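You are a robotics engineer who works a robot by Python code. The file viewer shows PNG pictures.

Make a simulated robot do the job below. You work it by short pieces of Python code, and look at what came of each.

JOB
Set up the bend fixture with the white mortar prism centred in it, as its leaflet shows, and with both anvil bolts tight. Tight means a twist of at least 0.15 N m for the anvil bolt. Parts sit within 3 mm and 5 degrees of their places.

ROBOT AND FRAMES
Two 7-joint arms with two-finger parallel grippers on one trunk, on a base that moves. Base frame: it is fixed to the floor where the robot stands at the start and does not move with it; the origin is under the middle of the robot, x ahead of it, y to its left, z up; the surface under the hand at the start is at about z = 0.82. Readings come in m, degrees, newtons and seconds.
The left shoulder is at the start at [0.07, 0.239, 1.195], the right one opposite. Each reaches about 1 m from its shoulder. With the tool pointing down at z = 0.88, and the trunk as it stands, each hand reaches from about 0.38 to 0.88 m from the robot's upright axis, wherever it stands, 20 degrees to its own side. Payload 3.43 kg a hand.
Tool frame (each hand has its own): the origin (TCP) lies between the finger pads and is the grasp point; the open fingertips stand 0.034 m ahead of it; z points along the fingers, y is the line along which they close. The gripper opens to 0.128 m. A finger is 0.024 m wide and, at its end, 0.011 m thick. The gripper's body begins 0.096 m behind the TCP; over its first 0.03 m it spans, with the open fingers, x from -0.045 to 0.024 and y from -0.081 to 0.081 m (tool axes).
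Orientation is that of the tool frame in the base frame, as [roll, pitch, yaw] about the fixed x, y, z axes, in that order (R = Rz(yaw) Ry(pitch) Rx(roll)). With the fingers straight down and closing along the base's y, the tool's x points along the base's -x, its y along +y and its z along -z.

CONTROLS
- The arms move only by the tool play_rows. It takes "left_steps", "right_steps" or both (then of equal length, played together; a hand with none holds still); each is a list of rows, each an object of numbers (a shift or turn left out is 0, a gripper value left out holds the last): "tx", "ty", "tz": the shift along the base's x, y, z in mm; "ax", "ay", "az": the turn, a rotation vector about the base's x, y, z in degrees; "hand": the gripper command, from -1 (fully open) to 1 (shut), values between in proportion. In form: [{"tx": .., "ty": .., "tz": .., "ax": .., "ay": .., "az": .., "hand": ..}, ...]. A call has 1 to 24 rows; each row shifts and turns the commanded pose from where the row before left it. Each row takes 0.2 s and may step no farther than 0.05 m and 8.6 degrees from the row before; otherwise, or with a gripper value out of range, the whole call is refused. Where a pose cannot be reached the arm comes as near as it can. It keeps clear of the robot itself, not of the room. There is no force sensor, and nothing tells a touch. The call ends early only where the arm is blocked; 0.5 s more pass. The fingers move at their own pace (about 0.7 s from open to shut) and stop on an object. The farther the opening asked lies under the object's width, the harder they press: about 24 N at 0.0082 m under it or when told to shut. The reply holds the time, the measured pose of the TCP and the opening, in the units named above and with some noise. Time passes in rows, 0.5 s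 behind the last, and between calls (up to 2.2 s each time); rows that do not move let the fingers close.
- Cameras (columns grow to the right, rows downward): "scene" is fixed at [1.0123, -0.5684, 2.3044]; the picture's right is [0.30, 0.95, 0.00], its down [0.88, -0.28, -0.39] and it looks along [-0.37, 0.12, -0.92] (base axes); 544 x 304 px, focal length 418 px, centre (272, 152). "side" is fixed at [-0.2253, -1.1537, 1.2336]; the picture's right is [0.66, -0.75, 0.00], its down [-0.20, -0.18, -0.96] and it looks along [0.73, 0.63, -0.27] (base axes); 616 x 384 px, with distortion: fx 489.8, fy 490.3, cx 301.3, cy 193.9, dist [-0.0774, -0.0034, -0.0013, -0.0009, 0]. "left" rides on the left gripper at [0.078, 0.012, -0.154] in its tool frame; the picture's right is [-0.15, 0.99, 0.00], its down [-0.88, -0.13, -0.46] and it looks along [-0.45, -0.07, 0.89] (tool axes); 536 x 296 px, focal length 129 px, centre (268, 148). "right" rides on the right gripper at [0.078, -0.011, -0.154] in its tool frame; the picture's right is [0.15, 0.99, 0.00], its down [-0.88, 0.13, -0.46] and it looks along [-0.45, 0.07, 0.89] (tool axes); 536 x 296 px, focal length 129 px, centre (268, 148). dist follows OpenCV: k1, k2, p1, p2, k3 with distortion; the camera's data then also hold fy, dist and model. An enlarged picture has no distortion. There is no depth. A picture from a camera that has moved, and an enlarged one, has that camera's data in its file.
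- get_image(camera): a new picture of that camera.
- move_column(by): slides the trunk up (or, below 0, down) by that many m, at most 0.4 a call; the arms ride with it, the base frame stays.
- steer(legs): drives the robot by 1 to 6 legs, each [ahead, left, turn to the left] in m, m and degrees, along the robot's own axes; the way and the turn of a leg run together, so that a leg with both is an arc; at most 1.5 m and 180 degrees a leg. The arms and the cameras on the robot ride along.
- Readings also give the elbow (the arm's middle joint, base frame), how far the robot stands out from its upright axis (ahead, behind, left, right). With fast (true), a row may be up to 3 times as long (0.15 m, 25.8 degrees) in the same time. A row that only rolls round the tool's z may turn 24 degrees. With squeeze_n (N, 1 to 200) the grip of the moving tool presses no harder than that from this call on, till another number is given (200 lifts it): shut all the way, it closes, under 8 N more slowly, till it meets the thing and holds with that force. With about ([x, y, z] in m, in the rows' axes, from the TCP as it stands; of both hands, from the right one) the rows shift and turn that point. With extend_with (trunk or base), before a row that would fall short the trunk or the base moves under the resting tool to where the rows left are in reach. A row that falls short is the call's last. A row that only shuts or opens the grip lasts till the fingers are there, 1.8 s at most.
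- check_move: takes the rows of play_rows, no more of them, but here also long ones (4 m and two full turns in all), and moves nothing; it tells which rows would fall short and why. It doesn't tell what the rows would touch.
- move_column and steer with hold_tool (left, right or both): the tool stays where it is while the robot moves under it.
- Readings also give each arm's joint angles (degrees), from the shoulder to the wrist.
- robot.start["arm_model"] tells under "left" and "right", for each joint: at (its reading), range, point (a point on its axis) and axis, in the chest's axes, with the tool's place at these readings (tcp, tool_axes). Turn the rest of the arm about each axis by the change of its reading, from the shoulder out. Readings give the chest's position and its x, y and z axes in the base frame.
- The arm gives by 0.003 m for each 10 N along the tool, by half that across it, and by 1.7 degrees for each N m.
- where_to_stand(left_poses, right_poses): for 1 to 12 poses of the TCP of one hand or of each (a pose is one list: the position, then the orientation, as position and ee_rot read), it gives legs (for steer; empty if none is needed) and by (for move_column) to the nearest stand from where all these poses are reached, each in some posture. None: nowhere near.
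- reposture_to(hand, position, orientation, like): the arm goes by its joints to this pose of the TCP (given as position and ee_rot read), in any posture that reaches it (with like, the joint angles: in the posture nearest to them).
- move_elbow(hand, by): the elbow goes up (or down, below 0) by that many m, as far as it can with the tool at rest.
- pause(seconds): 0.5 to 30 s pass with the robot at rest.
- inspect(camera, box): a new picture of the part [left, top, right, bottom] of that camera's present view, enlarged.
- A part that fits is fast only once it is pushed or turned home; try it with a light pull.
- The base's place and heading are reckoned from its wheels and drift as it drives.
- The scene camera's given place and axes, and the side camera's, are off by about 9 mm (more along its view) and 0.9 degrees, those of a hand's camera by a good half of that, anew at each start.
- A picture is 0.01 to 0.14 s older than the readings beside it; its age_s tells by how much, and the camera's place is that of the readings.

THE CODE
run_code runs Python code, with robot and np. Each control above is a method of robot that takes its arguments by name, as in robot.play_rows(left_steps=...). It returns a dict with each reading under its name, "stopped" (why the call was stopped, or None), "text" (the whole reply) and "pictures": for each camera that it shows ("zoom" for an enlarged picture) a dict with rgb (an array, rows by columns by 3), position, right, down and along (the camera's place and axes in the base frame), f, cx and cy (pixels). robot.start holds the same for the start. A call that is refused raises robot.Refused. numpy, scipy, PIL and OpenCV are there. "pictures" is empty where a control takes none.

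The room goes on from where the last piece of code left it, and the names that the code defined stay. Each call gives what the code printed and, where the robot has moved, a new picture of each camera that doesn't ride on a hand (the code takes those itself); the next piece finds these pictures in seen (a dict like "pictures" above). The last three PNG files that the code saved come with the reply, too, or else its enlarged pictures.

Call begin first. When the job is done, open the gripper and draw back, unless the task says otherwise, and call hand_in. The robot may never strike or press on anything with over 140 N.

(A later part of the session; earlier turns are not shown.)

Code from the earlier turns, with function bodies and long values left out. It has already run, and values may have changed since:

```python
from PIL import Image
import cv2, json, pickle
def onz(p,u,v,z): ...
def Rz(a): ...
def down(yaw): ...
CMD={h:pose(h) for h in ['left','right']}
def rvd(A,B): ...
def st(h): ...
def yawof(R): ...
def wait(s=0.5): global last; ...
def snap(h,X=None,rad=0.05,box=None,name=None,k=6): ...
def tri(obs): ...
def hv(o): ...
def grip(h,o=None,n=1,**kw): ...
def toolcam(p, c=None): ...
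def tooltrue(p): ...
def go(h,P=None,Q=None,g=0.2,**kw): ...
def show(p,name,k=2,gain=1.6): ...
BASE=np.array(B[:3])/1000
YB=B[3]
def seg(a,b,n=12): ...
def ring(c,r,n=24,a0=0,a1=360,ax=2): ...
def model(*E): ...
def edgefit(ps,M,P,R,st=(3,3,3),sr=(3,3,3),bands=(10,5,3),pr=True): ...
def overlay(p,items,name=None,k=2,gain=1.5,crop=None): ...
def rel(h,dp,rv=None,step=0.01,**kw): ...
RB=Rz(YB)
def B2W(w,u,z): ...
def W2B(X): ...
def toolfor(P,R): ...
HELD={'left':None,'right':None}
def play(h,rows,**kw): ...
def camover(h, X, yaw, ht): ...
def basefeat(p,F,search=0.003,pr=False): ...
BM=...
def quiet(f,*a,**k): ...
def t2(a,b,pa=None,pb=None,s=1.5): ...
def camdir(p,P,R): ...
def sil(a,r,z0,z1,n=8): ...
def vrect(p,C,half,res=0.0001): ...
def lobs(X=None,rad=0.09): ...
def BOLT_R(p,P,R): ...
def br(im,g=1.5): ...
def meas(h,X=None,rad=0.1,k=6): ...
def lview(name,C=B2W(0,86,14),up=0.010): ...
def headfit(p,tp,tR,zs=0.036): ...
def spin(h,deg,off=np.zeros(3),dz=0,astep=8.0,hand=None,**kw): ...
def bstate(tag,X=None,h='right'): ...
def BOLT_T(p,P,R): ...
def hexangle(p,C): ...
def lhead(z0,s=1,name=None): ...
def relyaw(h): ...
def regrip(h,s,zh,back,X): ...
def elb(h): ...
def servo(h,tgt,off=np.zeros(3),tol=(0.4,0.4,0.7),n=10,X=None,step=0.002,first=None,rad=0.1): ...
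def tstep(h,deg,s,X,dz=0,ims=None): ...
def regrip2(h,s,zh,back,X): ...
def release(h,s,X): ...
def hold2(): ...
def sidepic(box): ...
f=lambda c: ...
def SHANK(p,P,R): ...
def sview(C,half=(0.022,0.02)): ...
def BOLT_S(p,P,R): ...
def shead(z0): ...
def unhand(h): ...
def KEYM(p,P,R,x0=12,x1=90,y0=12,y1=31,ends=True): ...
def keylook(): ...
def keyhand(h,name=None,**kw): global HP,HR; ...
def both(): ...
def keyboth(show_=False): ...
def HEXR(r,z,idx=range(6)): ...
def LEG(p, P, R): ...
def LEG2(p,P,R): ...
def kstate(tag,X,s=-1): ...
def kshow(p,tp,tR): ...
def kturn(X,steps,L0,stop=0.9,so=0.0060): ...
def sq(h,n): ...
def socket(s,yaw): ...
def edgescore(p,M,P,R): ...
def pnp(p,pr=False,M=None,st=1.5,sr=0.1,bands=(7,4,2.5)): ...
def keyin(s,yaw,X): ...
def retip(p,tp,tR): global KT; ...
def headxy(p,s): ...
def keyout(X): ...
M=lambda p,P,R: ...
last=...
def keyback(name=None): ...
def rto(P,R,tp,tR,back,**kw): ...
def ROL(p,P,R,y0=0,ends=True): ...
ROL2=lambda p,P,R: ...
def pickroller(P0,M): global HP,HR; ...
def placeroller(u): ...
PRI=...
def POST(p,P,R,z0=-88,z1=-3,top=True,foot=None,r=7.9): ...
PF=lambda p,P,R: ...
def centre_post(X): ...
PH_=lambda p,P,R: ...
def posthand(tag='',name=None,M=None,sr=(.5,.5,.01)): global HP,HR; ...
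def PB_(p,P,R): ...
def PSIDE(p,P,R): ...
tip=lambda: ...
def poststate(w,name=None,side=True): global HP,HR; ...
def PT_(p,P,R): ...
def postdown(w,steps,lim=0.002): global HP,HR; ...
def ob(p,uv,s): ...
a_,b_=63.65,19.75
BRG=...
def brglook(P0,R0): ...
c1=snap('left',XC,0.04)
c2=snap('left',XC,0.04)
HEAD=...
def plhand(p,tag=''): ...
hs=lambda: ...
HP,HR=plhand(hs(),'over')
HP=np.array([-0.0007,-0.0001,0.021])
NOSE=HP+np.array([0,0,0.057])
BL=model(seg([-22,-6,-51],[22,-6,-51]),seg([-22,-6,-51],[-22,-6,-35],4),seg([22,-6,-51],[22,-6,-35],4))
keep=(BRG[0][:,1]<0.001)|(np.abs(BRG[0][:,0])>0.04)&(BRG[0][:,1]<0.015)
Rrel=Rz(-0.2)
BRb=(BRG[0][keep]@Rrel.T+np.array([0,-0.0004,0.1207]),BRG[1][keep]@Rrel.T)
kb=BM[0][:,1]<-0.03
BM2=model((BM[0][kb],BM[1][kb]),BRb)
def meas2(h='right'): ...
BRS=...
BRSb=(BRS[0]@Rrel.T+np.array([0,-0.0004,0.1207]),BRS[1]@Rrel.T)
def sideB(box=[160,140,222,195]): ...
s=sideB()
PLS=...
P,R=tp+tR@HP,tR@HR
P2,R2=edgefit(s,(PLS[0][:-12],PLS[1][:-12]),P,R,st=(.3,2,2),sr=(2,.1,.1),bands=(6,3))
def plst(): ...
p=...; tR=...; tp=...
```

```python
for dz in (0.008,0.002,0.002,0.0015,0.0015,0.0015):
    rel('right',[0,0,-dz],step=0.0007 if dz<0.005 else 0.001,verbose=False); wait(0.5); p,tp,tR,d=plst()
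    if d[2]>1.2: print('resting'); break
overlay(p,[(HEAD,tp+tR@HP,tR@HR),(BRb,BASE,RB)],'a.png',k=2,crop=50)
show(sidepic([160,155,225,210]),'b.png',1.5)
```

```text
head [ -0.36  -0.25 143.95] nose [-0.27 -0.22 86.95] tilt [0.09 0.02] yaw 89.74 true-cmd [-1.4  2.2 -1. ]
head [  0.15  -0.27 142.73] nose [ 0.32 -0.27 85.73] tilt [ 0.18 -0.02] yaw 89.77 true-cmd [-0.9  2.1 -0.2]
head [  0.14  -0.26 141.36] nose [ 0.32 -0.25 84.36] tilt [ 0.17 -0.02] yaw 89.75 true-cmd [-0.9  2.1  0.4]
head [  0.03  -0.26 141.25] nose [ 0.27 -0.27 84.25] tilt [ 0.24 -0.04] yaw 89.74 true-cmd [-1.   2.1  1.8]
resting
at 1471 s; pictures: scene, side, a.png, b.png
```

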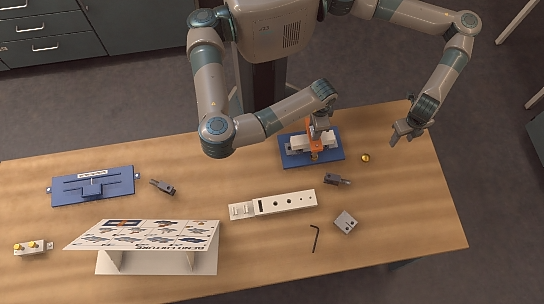

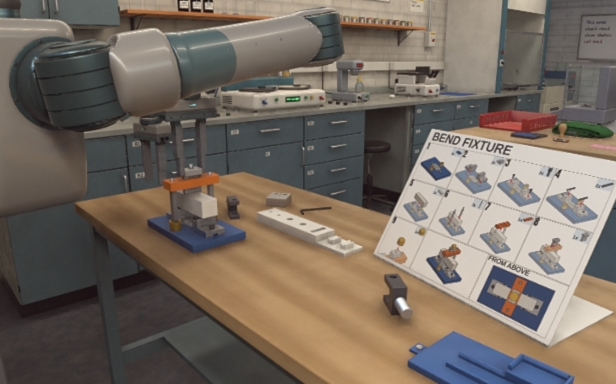

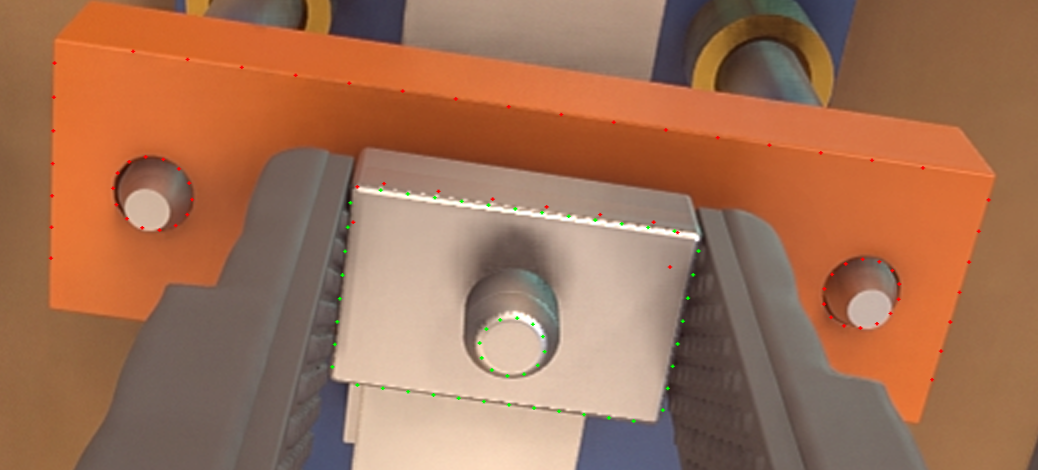

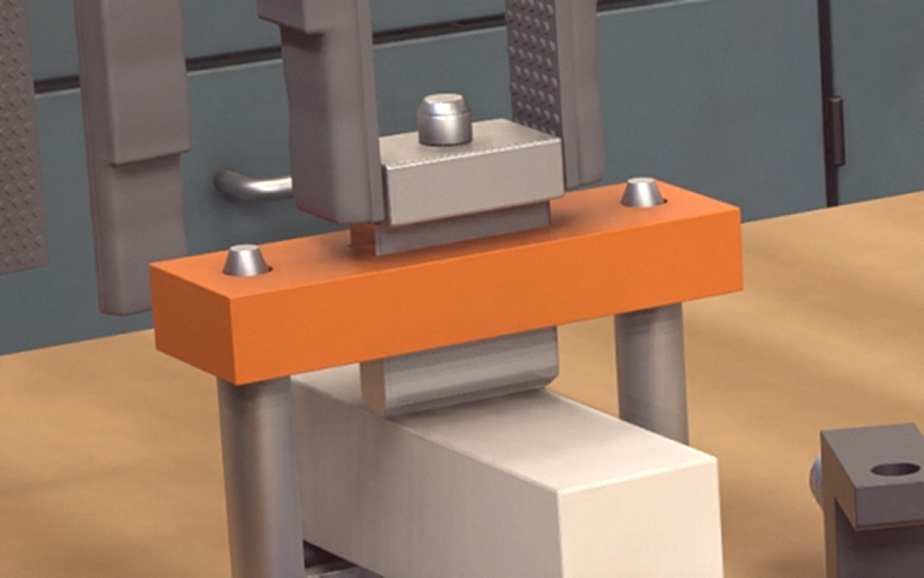

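```python
rel('right',[0,0,0.0015],step=0.0007,verbose=False); wait(0.5)
HELD['right']=None; grip('right',0.049,2); grip('right',0.060,2)
rel('right',[0,0,0.025],step=0.005,verbose=False); rel('right',[0,0,0.03],step=0.01); wait(0.5)
p,tp,tR=meas2()
PPl,RPl=edgefit(p,HEAD,B2W(0,-0.3,141.2),RB,st=(1,1,.1),sr=(.1,.1,.5),bands=(5,3)); print(W2B(PPl),rvd(RPl,RB))
overlay(p,[(HEAD,PPl,RPl),(BRb,BASE,RB)],'a.png',k=2,crop=50)
go('right',[0.52,-0.47,1.08],hand=hv(0.04),step=0.025)
def CAPM(r,hh,bot=True):
    def f(p,P,R):
        a=camdir(p,P,R); E=[ring([0,0,hh],r,28)]
        d=R.T@(p['position']-P)
        if bot and np.hypot(d[0],d[1])>0.05: E.append(ring([0,0,0],r,12,a-65,a+65))
        return model(*E)
    return f
X0=onz(*ob(c1,(602,499),2),0.835); print(X0, tri([ob(c1,(602,499),2),ob(c2,(580,350),2)]))
print(np.linalg.norm(onz(*ob(c1,(480,499),2),0.836)-onz(*ob(c1,(724,499),2),0.836)))
for hh in (13,14,15,16,18):
    P,R=edgefit([c2],CAPM(14,hh),np.r_[X0[:2],0.821],np.eye(3),st=(3,3,3),sr=(.05,.05,.01),bands=(14,7,3)); print(hh,P)
overlay(c2,[(CAPM(14,16),*edgefit([c2],CAPM(14,16),np.r_[X0[:2],0.821],np.eye(3),st=(3,3,3),sr=(.05,.05,.01),bands=(14,7,3)))],'b.png',k=4,crop=60)
```

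```text
right opening 0.0487
right opening 0.0599
right pos [ 0.4602 -0.2122  1.057 ] yaw 81.3 tilt [0.13 0.18] err mm [-0.2 -0.1 -1.6] deg [ 0.05 -0.12 -0.04] open 0.0599 q [105  14 -90 117 105 -87  22]
fit [ 0.27  0.38 -0.11 -0.06 -0.    0.02] n 52 inl 0.92 sd [0.05 0.06 0.1  0.1  0.1  0.2 ]
[  0.2173   0.1115 141.0916] [-0.0641 -0.0006  0.0154]
right pos [ 0.5187 -0.4704  1.078 ] yaw 81.3 tilt [0.03 0.2 ] err mm [-1.3 -0.4 -2. ] deg [ 0.07 -0.02 -0.04] open 0.0397 q [105  49 -89 121 104 -95  -8]
[ 0.5643 -0.0217  0.835 ] (array([ 0.5641, -0.0217,  0.8365]), [array([-0.6, -0.8]), array([0.6, 0.5])])
0.03171189379453993
fit [-9.71 16.2  28.84 -0.01 -0.   -0.  ] n 40 inl 1.00 sd [0.17 0.28 0.47 0.05 0.05 0.01]
13 [ 0.5546 -0.0055  0.8498]
fit [-9.08 15.1  26.29 -0.02 -0.01 -0.  ] n 40 inl 0.97 sd [0.19 0.32 0.52 0.05 0.05 0.01]
14 [ 0.5553 -0.0066  0.8473]
fit [-7.87 13.04 22.39 -0.01 -0.01 -0.  ] n 40 inl 0.62 sd [0.22 0.36 0.57 0.05 0.05 0.01]
15 [ 0.5565 -0.0086  0.8434]
fit [-9.27 15.44 24.78 -0.02 -0.01  0.  ] n 40 inl 0.70 sd [0.22 0.36 0.57 0.05 0.05 0.01]
16 [ 0.5551 -0.0062  0.8458]
fit [-3.56  6.32  9.63 -0.    0.    0.  ] n 39 inl 0.69 sd [0.25 0.41 0.67 0.05 0.05 0.01]
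18 [ 0.5608 -0.0154  0.8306]
fit [-9.27 15.44 24.78 -0.02 -0.01  0.  ] n 40 inl 0.70 sd [0.22 0.36 0.57 0.05 0.05 0.01]
at 1480 s; pictures: scene, side, a.png, b.png
```

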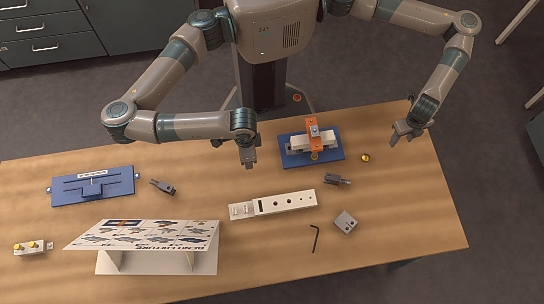

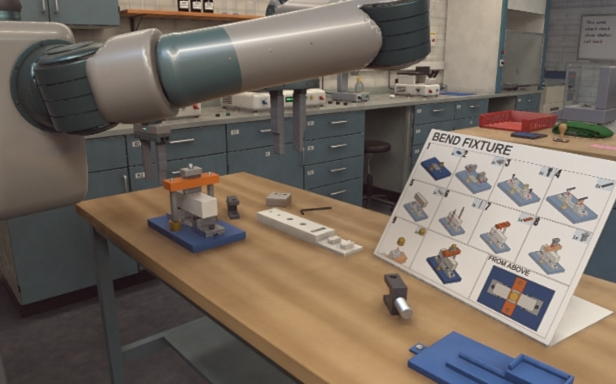

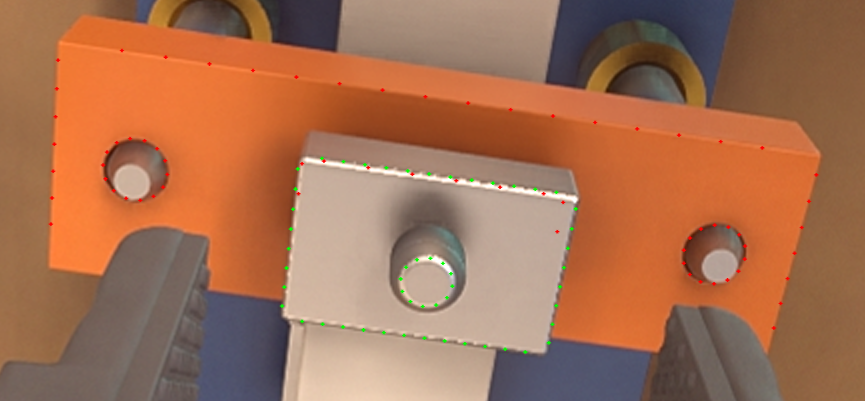

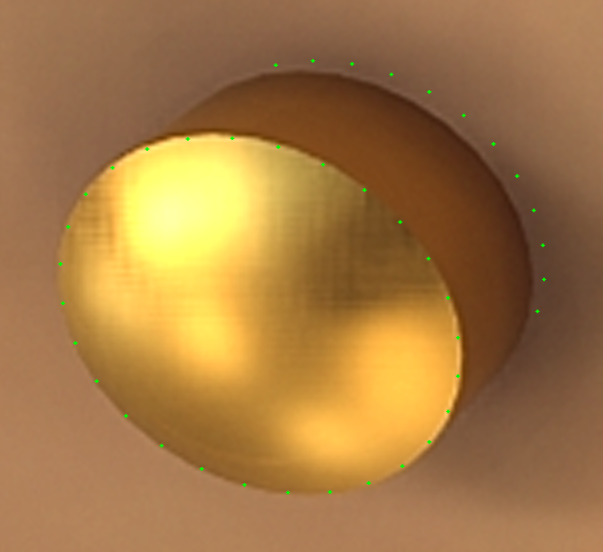

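```python
CAP=CAPM(16,15)
P,R=edgefit([c2],CAP,np.array([0.5641,-0.0217,0.821]),np.eye(3),st=(2,2,2),sr=(.05,.05,.01),bands=(8,4,3)); print(P)
XC=np.array([0.5641,-0.0217,0.8205]); Q=down(YB)
go('left',[0.564,0.05,0.93],Q,step=0.015,verbose=False); go('left',XC+[0,0,0.085],Q,hand=hv(0.058),step=0.012); wait(0.5)
def caplook(X):
    p=snap('left',X+[0,0,0.01],0.04); tp,tR=tooltrue(p)
    P,R=edgefit(p,CAP,X,np.eye(3),st=(2,2,1),sr=(.05,.05,.01),bands=(10,5,3),pr=False); g=tR.T@(P-tp); print('cap',P,'in tool',np.round(g*1000,2),np.round(np.degrees(tR[:2,2]),2)); return p,P,R,tp,tR,g
p,P,R,tp,tR,g=caplook(XC)
e=P+[0,0,0.040]-tp; assert np.linalg.norm(e[:2])<0.006
rel('left',e,step=0.005,verbose=False); wait(0.5)
for k in range(6):
    p,P,R,tp,tR,g=caplook(P)
    if abs(g[1])<0.0007 and abs(g[0])<0.0008 and abs(g[2]-0.0368)<0.0008: break
    e=P+[0,0,0.0368]-tp; rel('left',e*0.7,step=0.0007,verbose=False); wait(0.5)
overlay(p,[(CAP,P,R)],'a.png',k=2); st('left'); elb('left')
```

```text
fit [ 0.8  -1.19 -0.72 -0.    0.    0.  ] n 40 inl 1.00 sd [0.18 0.31 0.51 0.05 0.05 0.01]
[ 0.5649 -0.0229  0.8203]
left pos [ 0.5649 -0.0229  0.9047] yaw -8.7 tilt [0.11 0.08] err mm [ 0.8 -1.2 -0.8] deg [ 0.08 -0.11 -0.32] open 0.0578 q [  81   46  -87  115  -97   90 -119]
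cap [ 0.5654 -0.0218  0.8191] in tool [-2.01  1.45 84.53] [ 0.11 -0.03]
cap [ 0.5659 -0.0216  0.8203] in tool [ 0.    0.65 41.19] [ 0.09 -0.05]
cap [ 0.5649 -0.0232  0.8209] in tool [ 1.04 -0.7  39.2 ] [ 0.06 -0.02]
cap [ 0.5653 -0.0222  0.8207] in tool [-0.04 -0.46 36.4 ] [ 0.12 -0.01]
left pos [ 0.5669 -0.0203  0.8574] yaw -8.7 tilt [ 0.1  -0.02] err mm [0.9 0.5 1.3] deg [-0.03 -0.08 -0.26] open 0.0578 q [  77   45  -88  113 -102   86 -120]
elbow [0.4074, 0.2815, 1.1252] chest z 1.198
at 1490 s; pictures: scene, side, a.png
```

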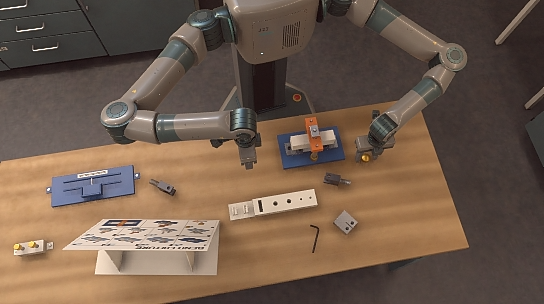

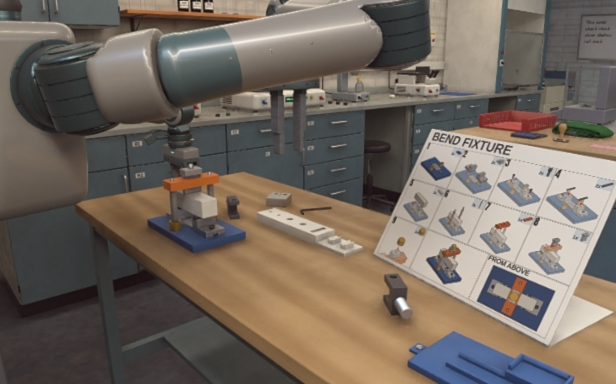

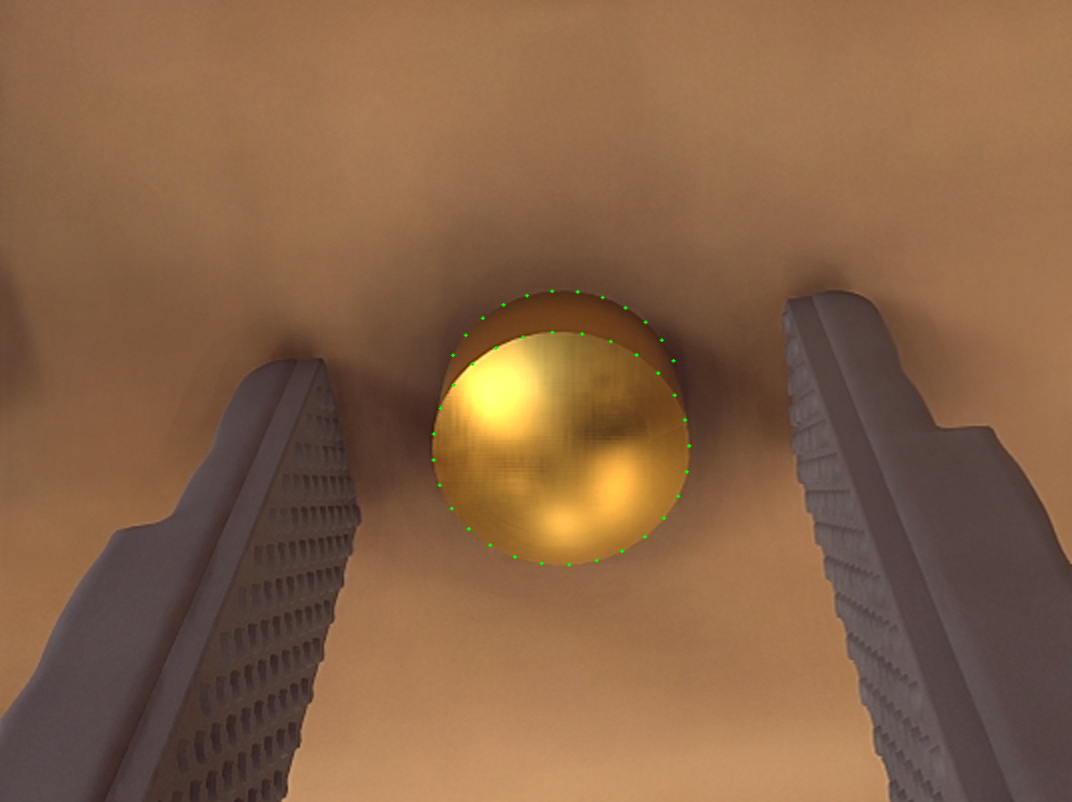

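```python
HP,HR=g.copy(),tR.T@R
def caphand(tag,name=None):
    global HP,HR
    p=snap('left',CMD['left'][0]+[0,0,-0.028],0.04); q=toolcam(p)
    HP,HR=edgefit(q,CAP,HP,HR,st=(1,1,1),sr=(.6,.6,.01),bands=(6,3),pr=False); print(tag,np.round(HP*1000,2),np.round(np.degrees(HR[:2,2]),2),last['left_opening'])
    if name: overlay(q,[(CAP,HP,HR)],name,k=2)
grip('left',0.042,2); sq('left',6); wait(0.5); sq('left',200); HELD['left']=last['left_opening']
caphand('gripped')
rel('left',[0,0,0.008],step=0.002,verbose=False); wait(0.5); caphand('8up'); wait(2); caphand('2s','a.png')
assert abs(HP[2]-0.0364)<0.002
go('left',[0.555,-0.03,0.92],step=0.01,g=0.1,verbose=False); go('left',[0.52,-0.06,1.05],step=0.014,g=0.1,verbose=False); wait(0.5); caphand('up')
go('left',B2W(0,0,175)-Q@HP,Q,step=0.012,g=0.1); wait(0.5); caphand('over')
kb2=BM[0][:,0]<0.03; kb2&=(np.abs(BM[0][:,1])>0.03)
k3=(BRG[0][:,0]<-0.03)
BM3=model((BM[0][kb2&(np.abs(BM[0][:,2])<1e-3)],BM[1][kb2&(np.abs(BM[0][:,2])<1e-3)]),(BRG[0][k3]@Rrel.T+np.array([0,-0.0004,0.1207]),BRG[1][k3]@Rrel.T))
def meas3():
    p=pnp(snap('left',B2W(-10,0,60),0.12),M=BM3); tp,tR=tooltrue(p); return p,tp,tR
p,tp,tR=meas3(); print(W2B(tp+tR@HP),np.degrees(tR[:2,2]))
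overlay(p,[(CAP,tp+tR@HP,tR@HR),(BM3,BASE,RB),(HEAD,PPl,RPl)],'b.png',k=1.6,crop=50)
```

```text
left opening 0.042
squeeze 6 opening 0.0318
squeeze 200 opening 0.0312
gripped [-0.31 -0.05 36.61] [ 0.06 -0.04] 0.0312
8up [-0.31 -0.03 36.63] [ 0.13 -0.19] 0.0312
2s [-0.32 -0.01 36.66] [ 0.21 -0.27] 0.0312
up [-0.45 -0.04 36.86] [ 0.26 -0.23] 0.0312
left pos [ 0.4572 -0.2114  1.0523] yaw -8.5 tilt [-0.1   0.01] err mm [-2.  -2.4 -1.2] deg [ 0.01  0.1  -0.12] open 0.0312 q [ 97  21 -81 123 -78  96 -85]
over [-0.36  0.   36.68] [ 0.28 -0.35] 0.0312
[ -1.4724  -1.2237 173.9164] [ 0.0785 -0.077 ]
at 1506 s; pictures: scene, side, a.png, b.png
```

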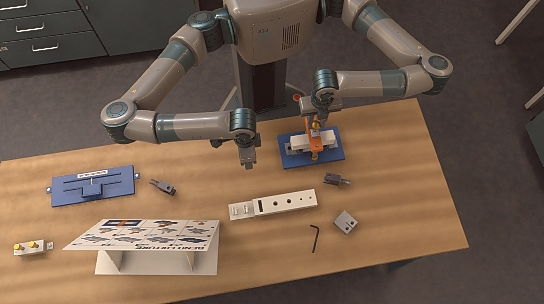

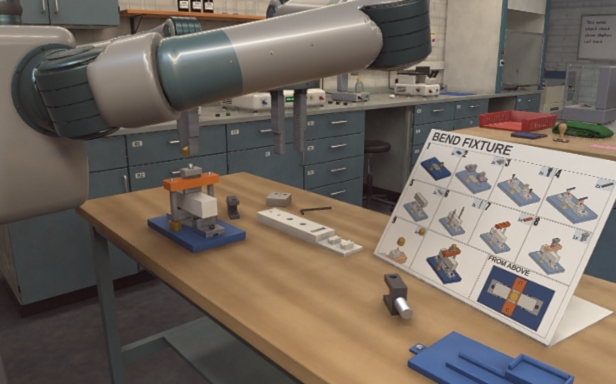

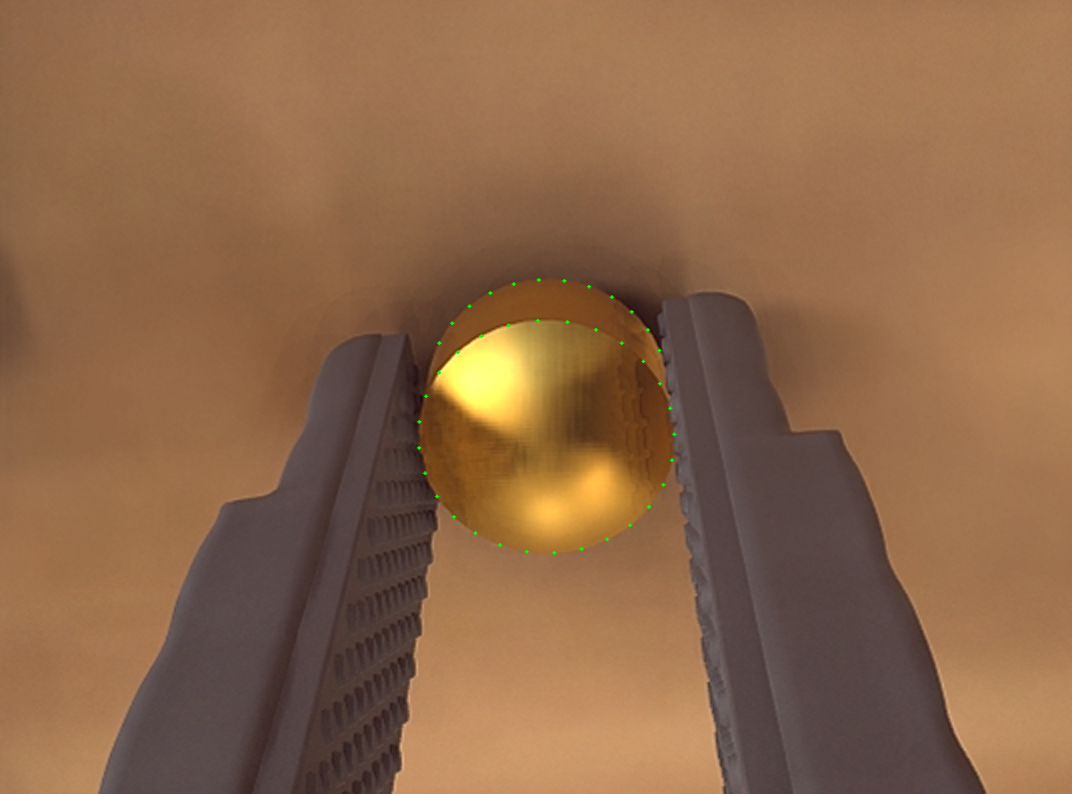

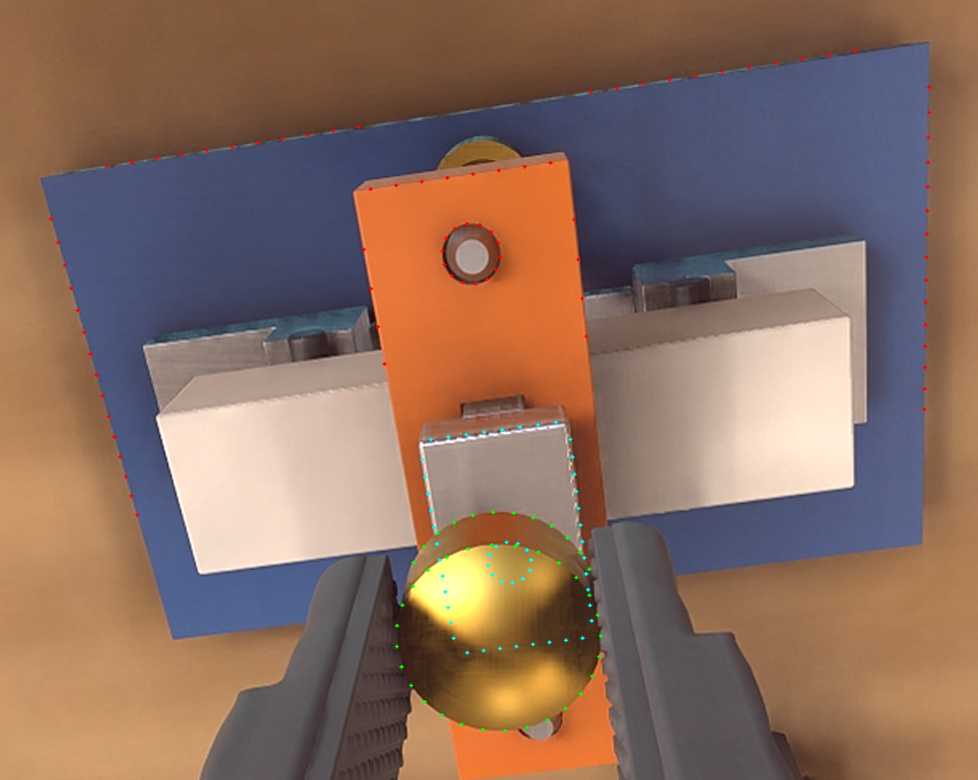

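```python
def capst():
    p,tp,tR=meas3(); d=(tp-CMD['left'][0])*1000; b=W2B(tp+tR@HP)
    print('cap',np.round(b,2),'tilt',np.round(np.degrees(tR[:2,2]),2),'true-cmd',np.round(d,1)); return p,tp,tR,d,b
TG=np.array([0.15,-0.1,155.])
rel('left',RB@(TG+[0,0,1.5]-W2B(tp+tR@HP))/1000,step=0.003,verbose=False); wait(0.5)
for k in range(8):
    p,tp,tR,d,b=capst(); e=TG-b
    if np.abs(e[:2]).max()<0.45 and abs(e[2])<1.5: break
    rel('left',RB@e/1000*0.6,step=0.0004,verbose=False); wait(0.5)
s=sideB([160,140,222,195])
CS=model(ring([0,0,0],16,24),sil(242,16,1,14,5))
overlay(s,[(BRSb,BASE,RB),(CS,tp+tR@HP,RB),(model(sil(242,6,1,6,4),ring([0,0,10.4],4,12)),PPl,RB)],'b.png',k=3,crop=30)
overlay(p,[(CAP,tp+tR@HP,tR@HR),(BM3,BASE,RB),(HEAD,PPl,RPl)],'a.png',k=1.6,crop=50)
```

```text
cap [  0.28   0.64 158.24] tilt [-0.18 -0.03] true-cmd [-1.  -0.1  0.6]
cap [  0.57   1.09 156.12] tilt [-0.19 -0.04] true-cmd [-0.5  0.8  0.4]
cap [  0.3    0.2  155.69] tilt [-0.21 -0.04] true-cmd [-0.5  0.6  0.7]
at 1511 s; pictures: scene, side, b.png, a.png
```

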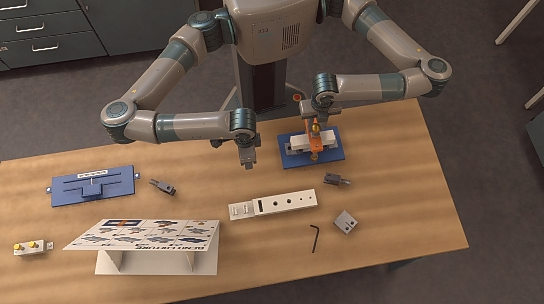

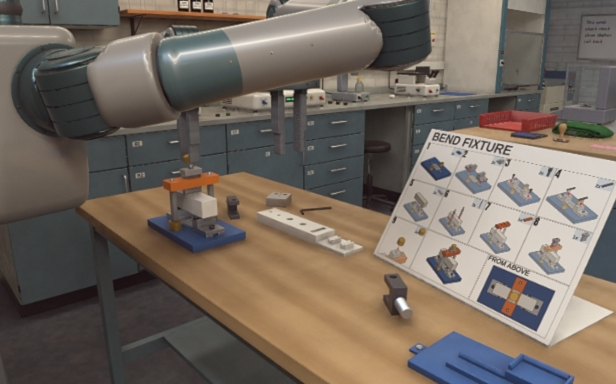

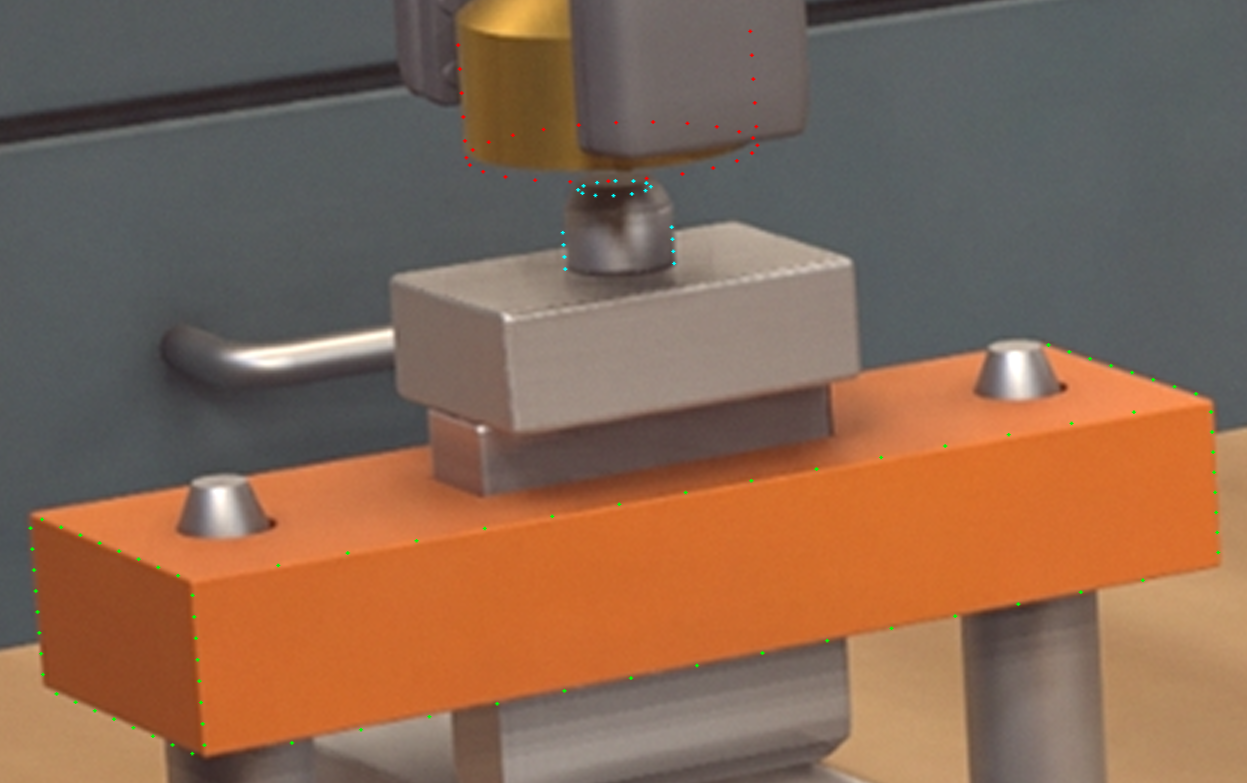

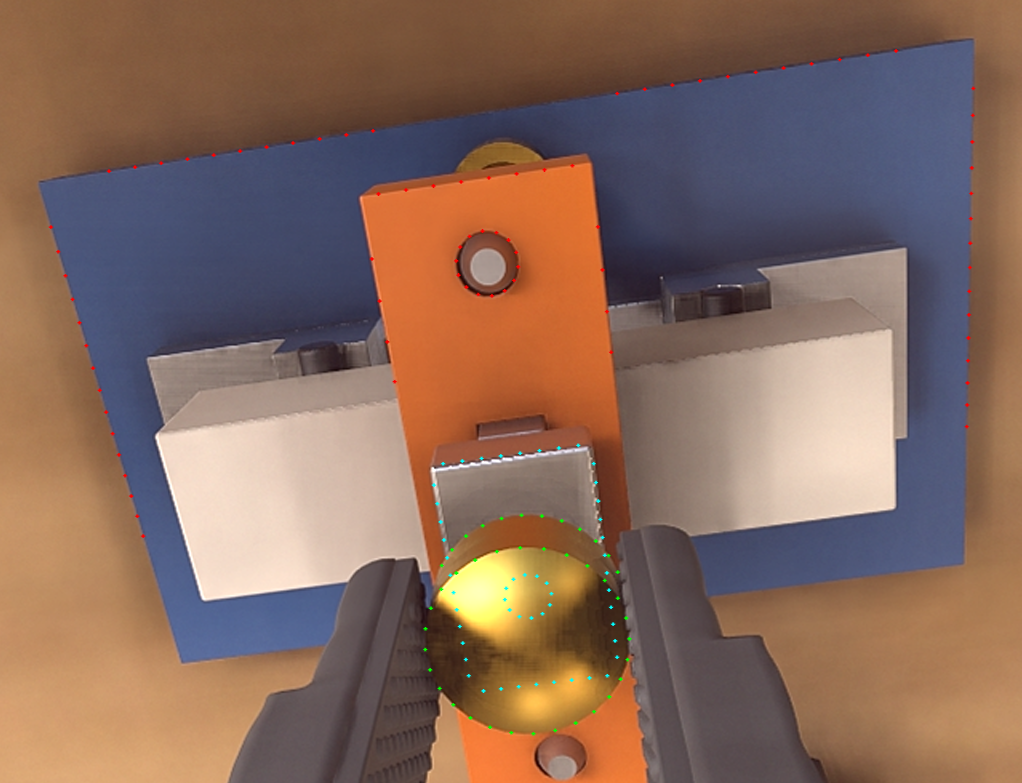

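```python
rel('left',RB@np.array([0.0002,-0.0003,-0.004]),step=0.0008,verbose=False); wait(0.5); p,tp,tR,d,b=capst()
for dz in (0.003,0.003,0.003,0.002,0.0015,0.0015,0.0015):
    rel('left',[0,0,-dz],step=0.0007,verbose=False); wait(0.5); p,tp,tR,d,b=capst()
    if d[2]>1.8: print('resting'); break
caphand('down')
show(sidepic([165,148,215,190]),'b.png',1.5)
overlay(p,[(CAP,tp+tR@HP,tR@HR),(BM3,BASE,RB),(HEAD,PPl,RPl)],'a.png',k=1.6,crop=50)
```

```text
cap [  0.07  -0.81 150.8 ] tilt [-0.2  -0.03] true-cmd [-1.1 -0.1 -0.2]
cap [  0.91  -0.86 147.67] tilt [-0.24 -0.09] true-cmd [-0.2 -0.2 -0.4]
cap [  0.45  -0.89 144.69] tilt [-0.21 -0.09] true-cmd [-0.7 -0.2 -0.3]
cap [  0.68  -0.69 141.57] tilt [-0.18 -0.05] true-cmd [-0.5 -0.  -0.5]
cap [  0.3   -0.56 141.38] tilt [ 0.14 -0.16] true-cmd [-1.   0.2  1.4]
cap [  0.62  -0.45 141.28] tilt [-0.24 -0.23] true-cmd [-0.4  0.3  2.8]
resting
down [-0.39 -0.   36.76] [ 0.22 -0.35] 0.0312
at 1521 s; pictures: scene, side, b.png, a.png
```

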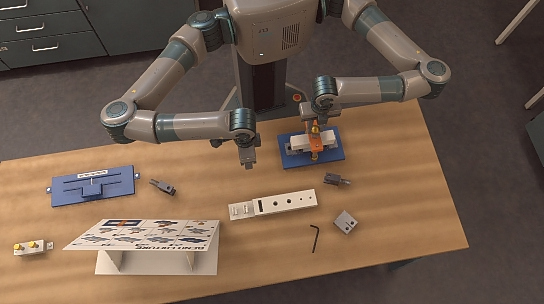

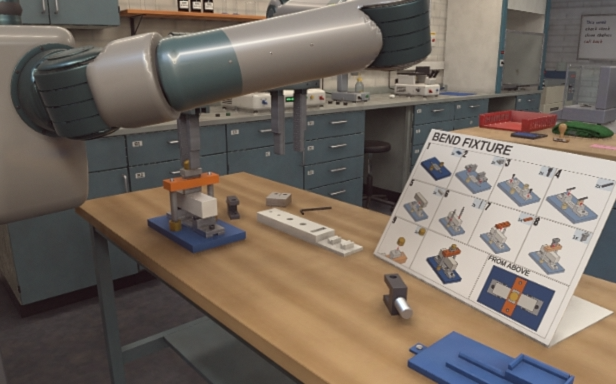

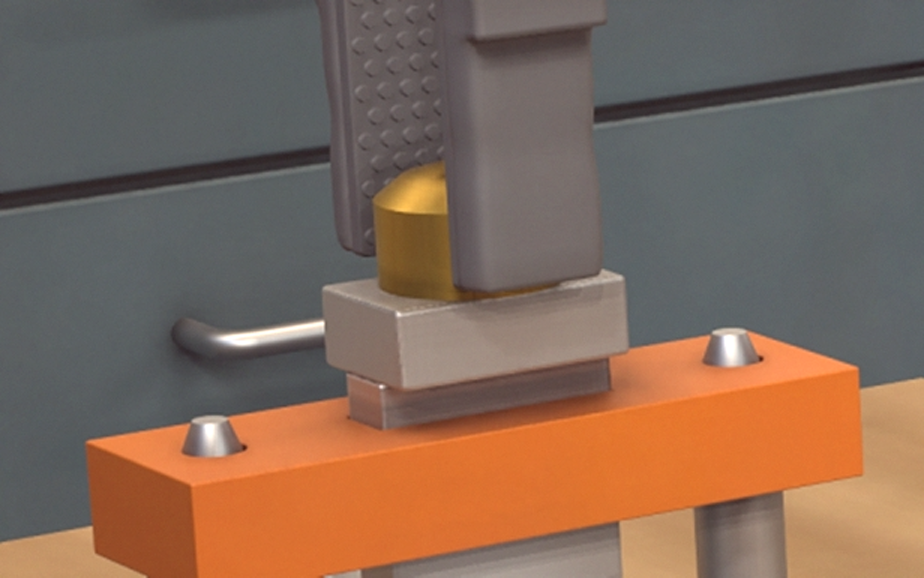

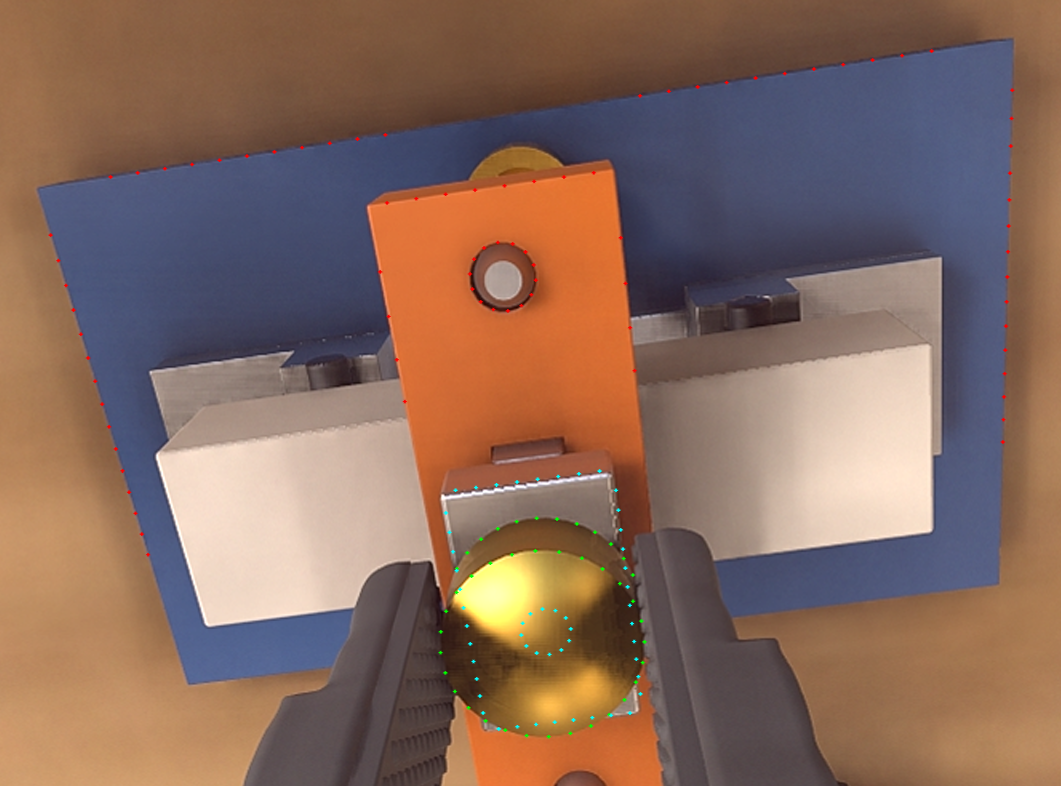

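```python
rel('left',[0,0.0003,0.0025],step=0.0008,verbose=False); wait(0.5)
HELD['left']=None; grip('left',0.037,2); grip('left',0.055,2)
rel('left',[0,0,0.02],step=0.005,verbose=False); rel('left',[0,0,0.03],step=0.01,verbose=False)
P,Q=camover('left',B2W(0,0,140),YB,0.08); go('left',P,Q,hand=hv(0.1),step=0.012); wait(1)
kk=(np.abs(BM[0][:,2])<1e-3)&(np.abs(BM[0][:,1])>0.045)
p=pnp(snap('left',B2W(0,0,50),0.13),True,M=(BM[0][kk],BM[1][kk]))
it=[]
kp=np.abs(PRI[0][:,1])>0.03; PRI_=(PRI[0][kp],PRI[1][kp])
kb_=(np.abs(BRG[0][:,0])>0.033); BRG_=(BRG[0][kb_],BRG[1][kb_])
kh=(np.abs(HEAD[0][:,0])>0.012); HEAD_=(HEAD[0][kh],HEAD[1][kh])
for nm,M,z_,s_ in [('prism',PRI_,41.0,.5),('bridge',BRG_,120.7,.7),('plunger',HEAD_,141.2,.3),('cap',CAP,141.2,.5)]:
    P,R=edgefit(p,M,B2W(0,0,z_),RB,st=(1.5,1.5,s_),sr=(.2,.2,1 if nm!='cap' else .01),bands=(6,4,2.5),pr=False); print(nm,np.round(W2B(P),2),np.round(rvd(R,RB),2)); it.append((M,P,R))
overlay(p,it,'a.png',k=1.3,gain=1.3,crop=200)
show(sidepic([140,150,255,255]),'b.png',1.4)
```

```text
left opening 0.0368
left opening 0.0549
left pos [ 0.5364 -0.2325  1.062 ] yaw -8.6 tilt [-0. -0.] err mm [-1.2  1.   0.4] deg [-0.    0.   -0.22] open 0.1005 q [ 96  18 -81 108 -81  98 -98]
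pnp [ 0.08 -0.01 -0.05] [ 0.01 -0.01  0.06] 1140
prism [-0.16  0.78 42.83] [-0.    0.01  0.2 ]
bridge [  0.15  -0.38 120.71] [ 0.    0.03 -0.03]
plunger [  0.29  -0.43 140.78] [ 0.   -0.    0.22]
cap [ -0.1   -0.34 141.3 ] [ 0. -0.  0.]
at 1529 s; pictures: scene, side, a.png, b.png
```

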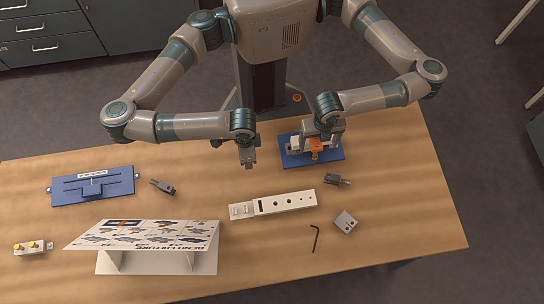

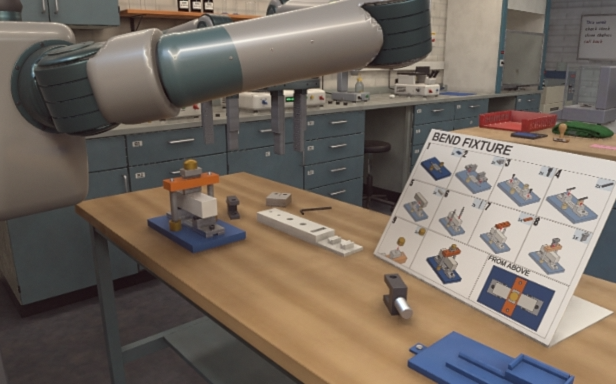

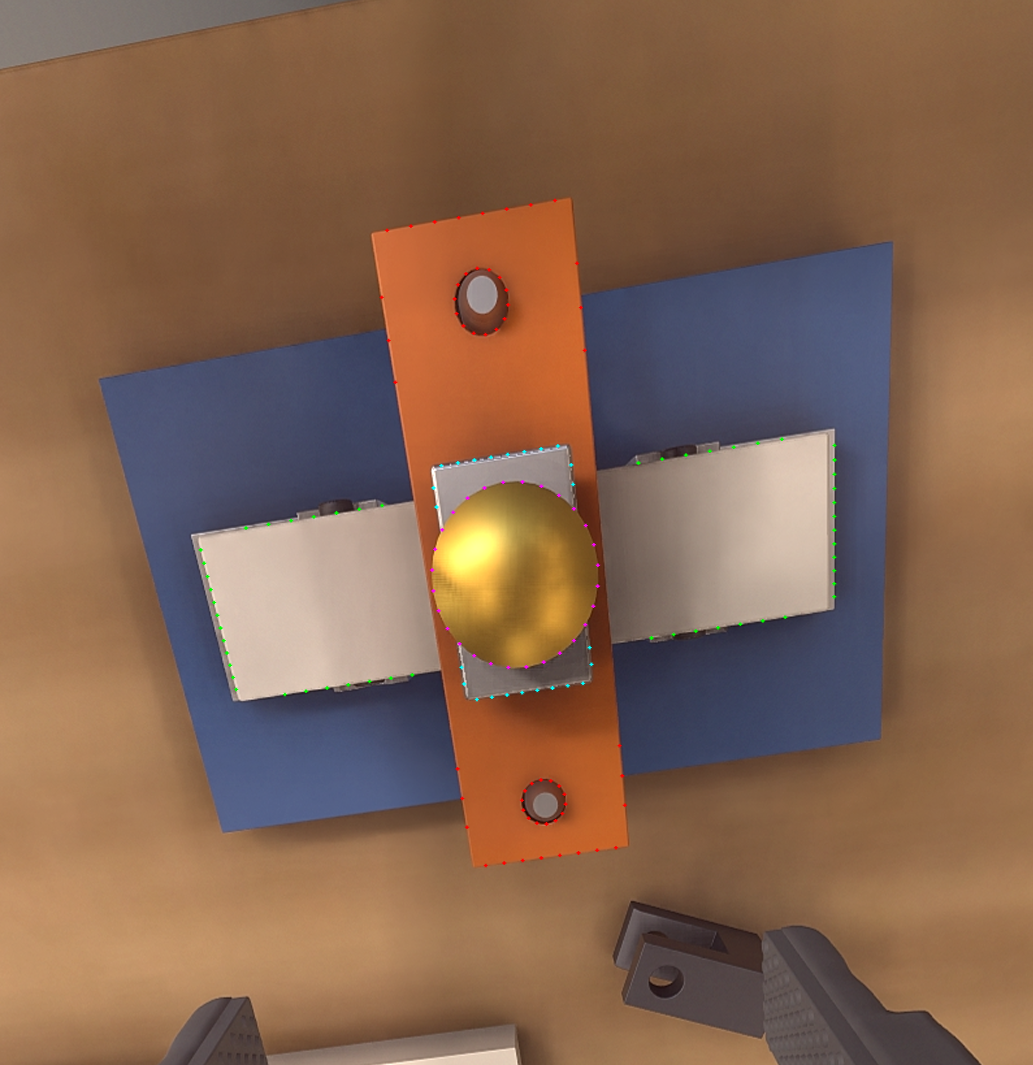

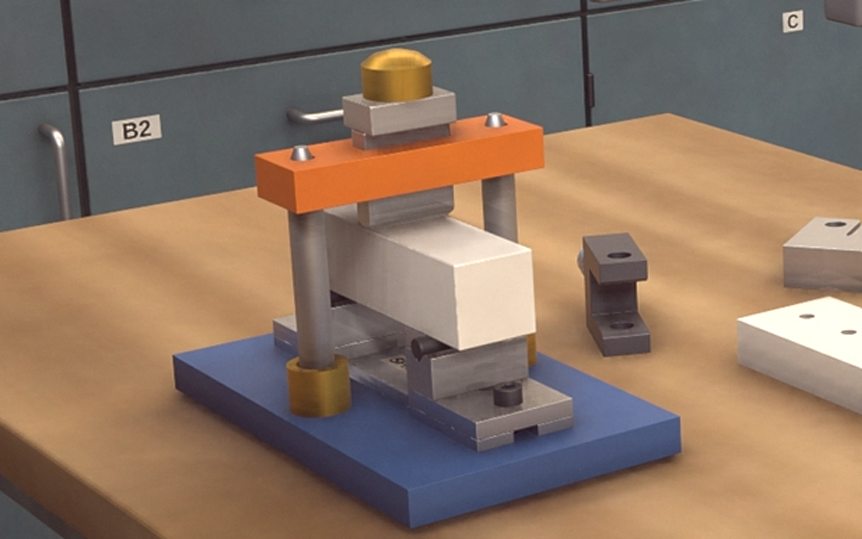

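```python
go('left',[0.54,-0.2,1.10],step=0.015,verbose=False)
go('left',[0.52,0.14,1.10],down(0),hand=-1.0,step=0.03)
go('right',[0.47,-0.56,1.12],down(40),hand=-1.0,step=0.025); wait(2)
s_=robot.get_image(camera='scene')['pictures']['scene']['rgb']; d_=robot.get_image(camera='side')['pictures']['side']['rgb']
s0_=robot.start['pictures']['scene']['rgb']; d0_=robot.start['pictures']['side']['rgb']
up=lambda a:cv2.resize(a,None,fx=2,fy=2,interpolation=cv2.INTER_CUBIC)
Image.fromarray(np.vstack([up(s0_[80:]),up(s_[80:])])).save('a.png')
Image.fromarray(np.vstack([up(d0_[120:]),up(d_[120:])])).save('b.png')
Image.fromarray(np.hstack([br(sidepic([135,150,260,255])['rgb'],1.3),br(sidepic([400,220,560,330])['rgb'],1.1)[:385]]) if False else br(sidepic([135,150,260,255])['rgb'],1.3)).save('c.png')
```

```text
left pos [0.5202 0.1421 1.1007] yaw -0.1 tilt [-0.  -0.2] err mm [0.2 2.1 0.7] deg [-0.2  0.  -0.1] open 0.1277 q [  99   66  -78  116  -78  106 -128]
right pos [ 0.4721 -0.5588  1.1197] yaw 39.9 tilt [-0.19  0.23] err mm [ 2.1  1.2 -0.3] deg [ 0.23  0.19 -0.1 ] open 0.1272 q [ 114   62  -90  125  111 -100   25]
at 1538 s; pictures: scene, side, a.png, b.png, c.png
```

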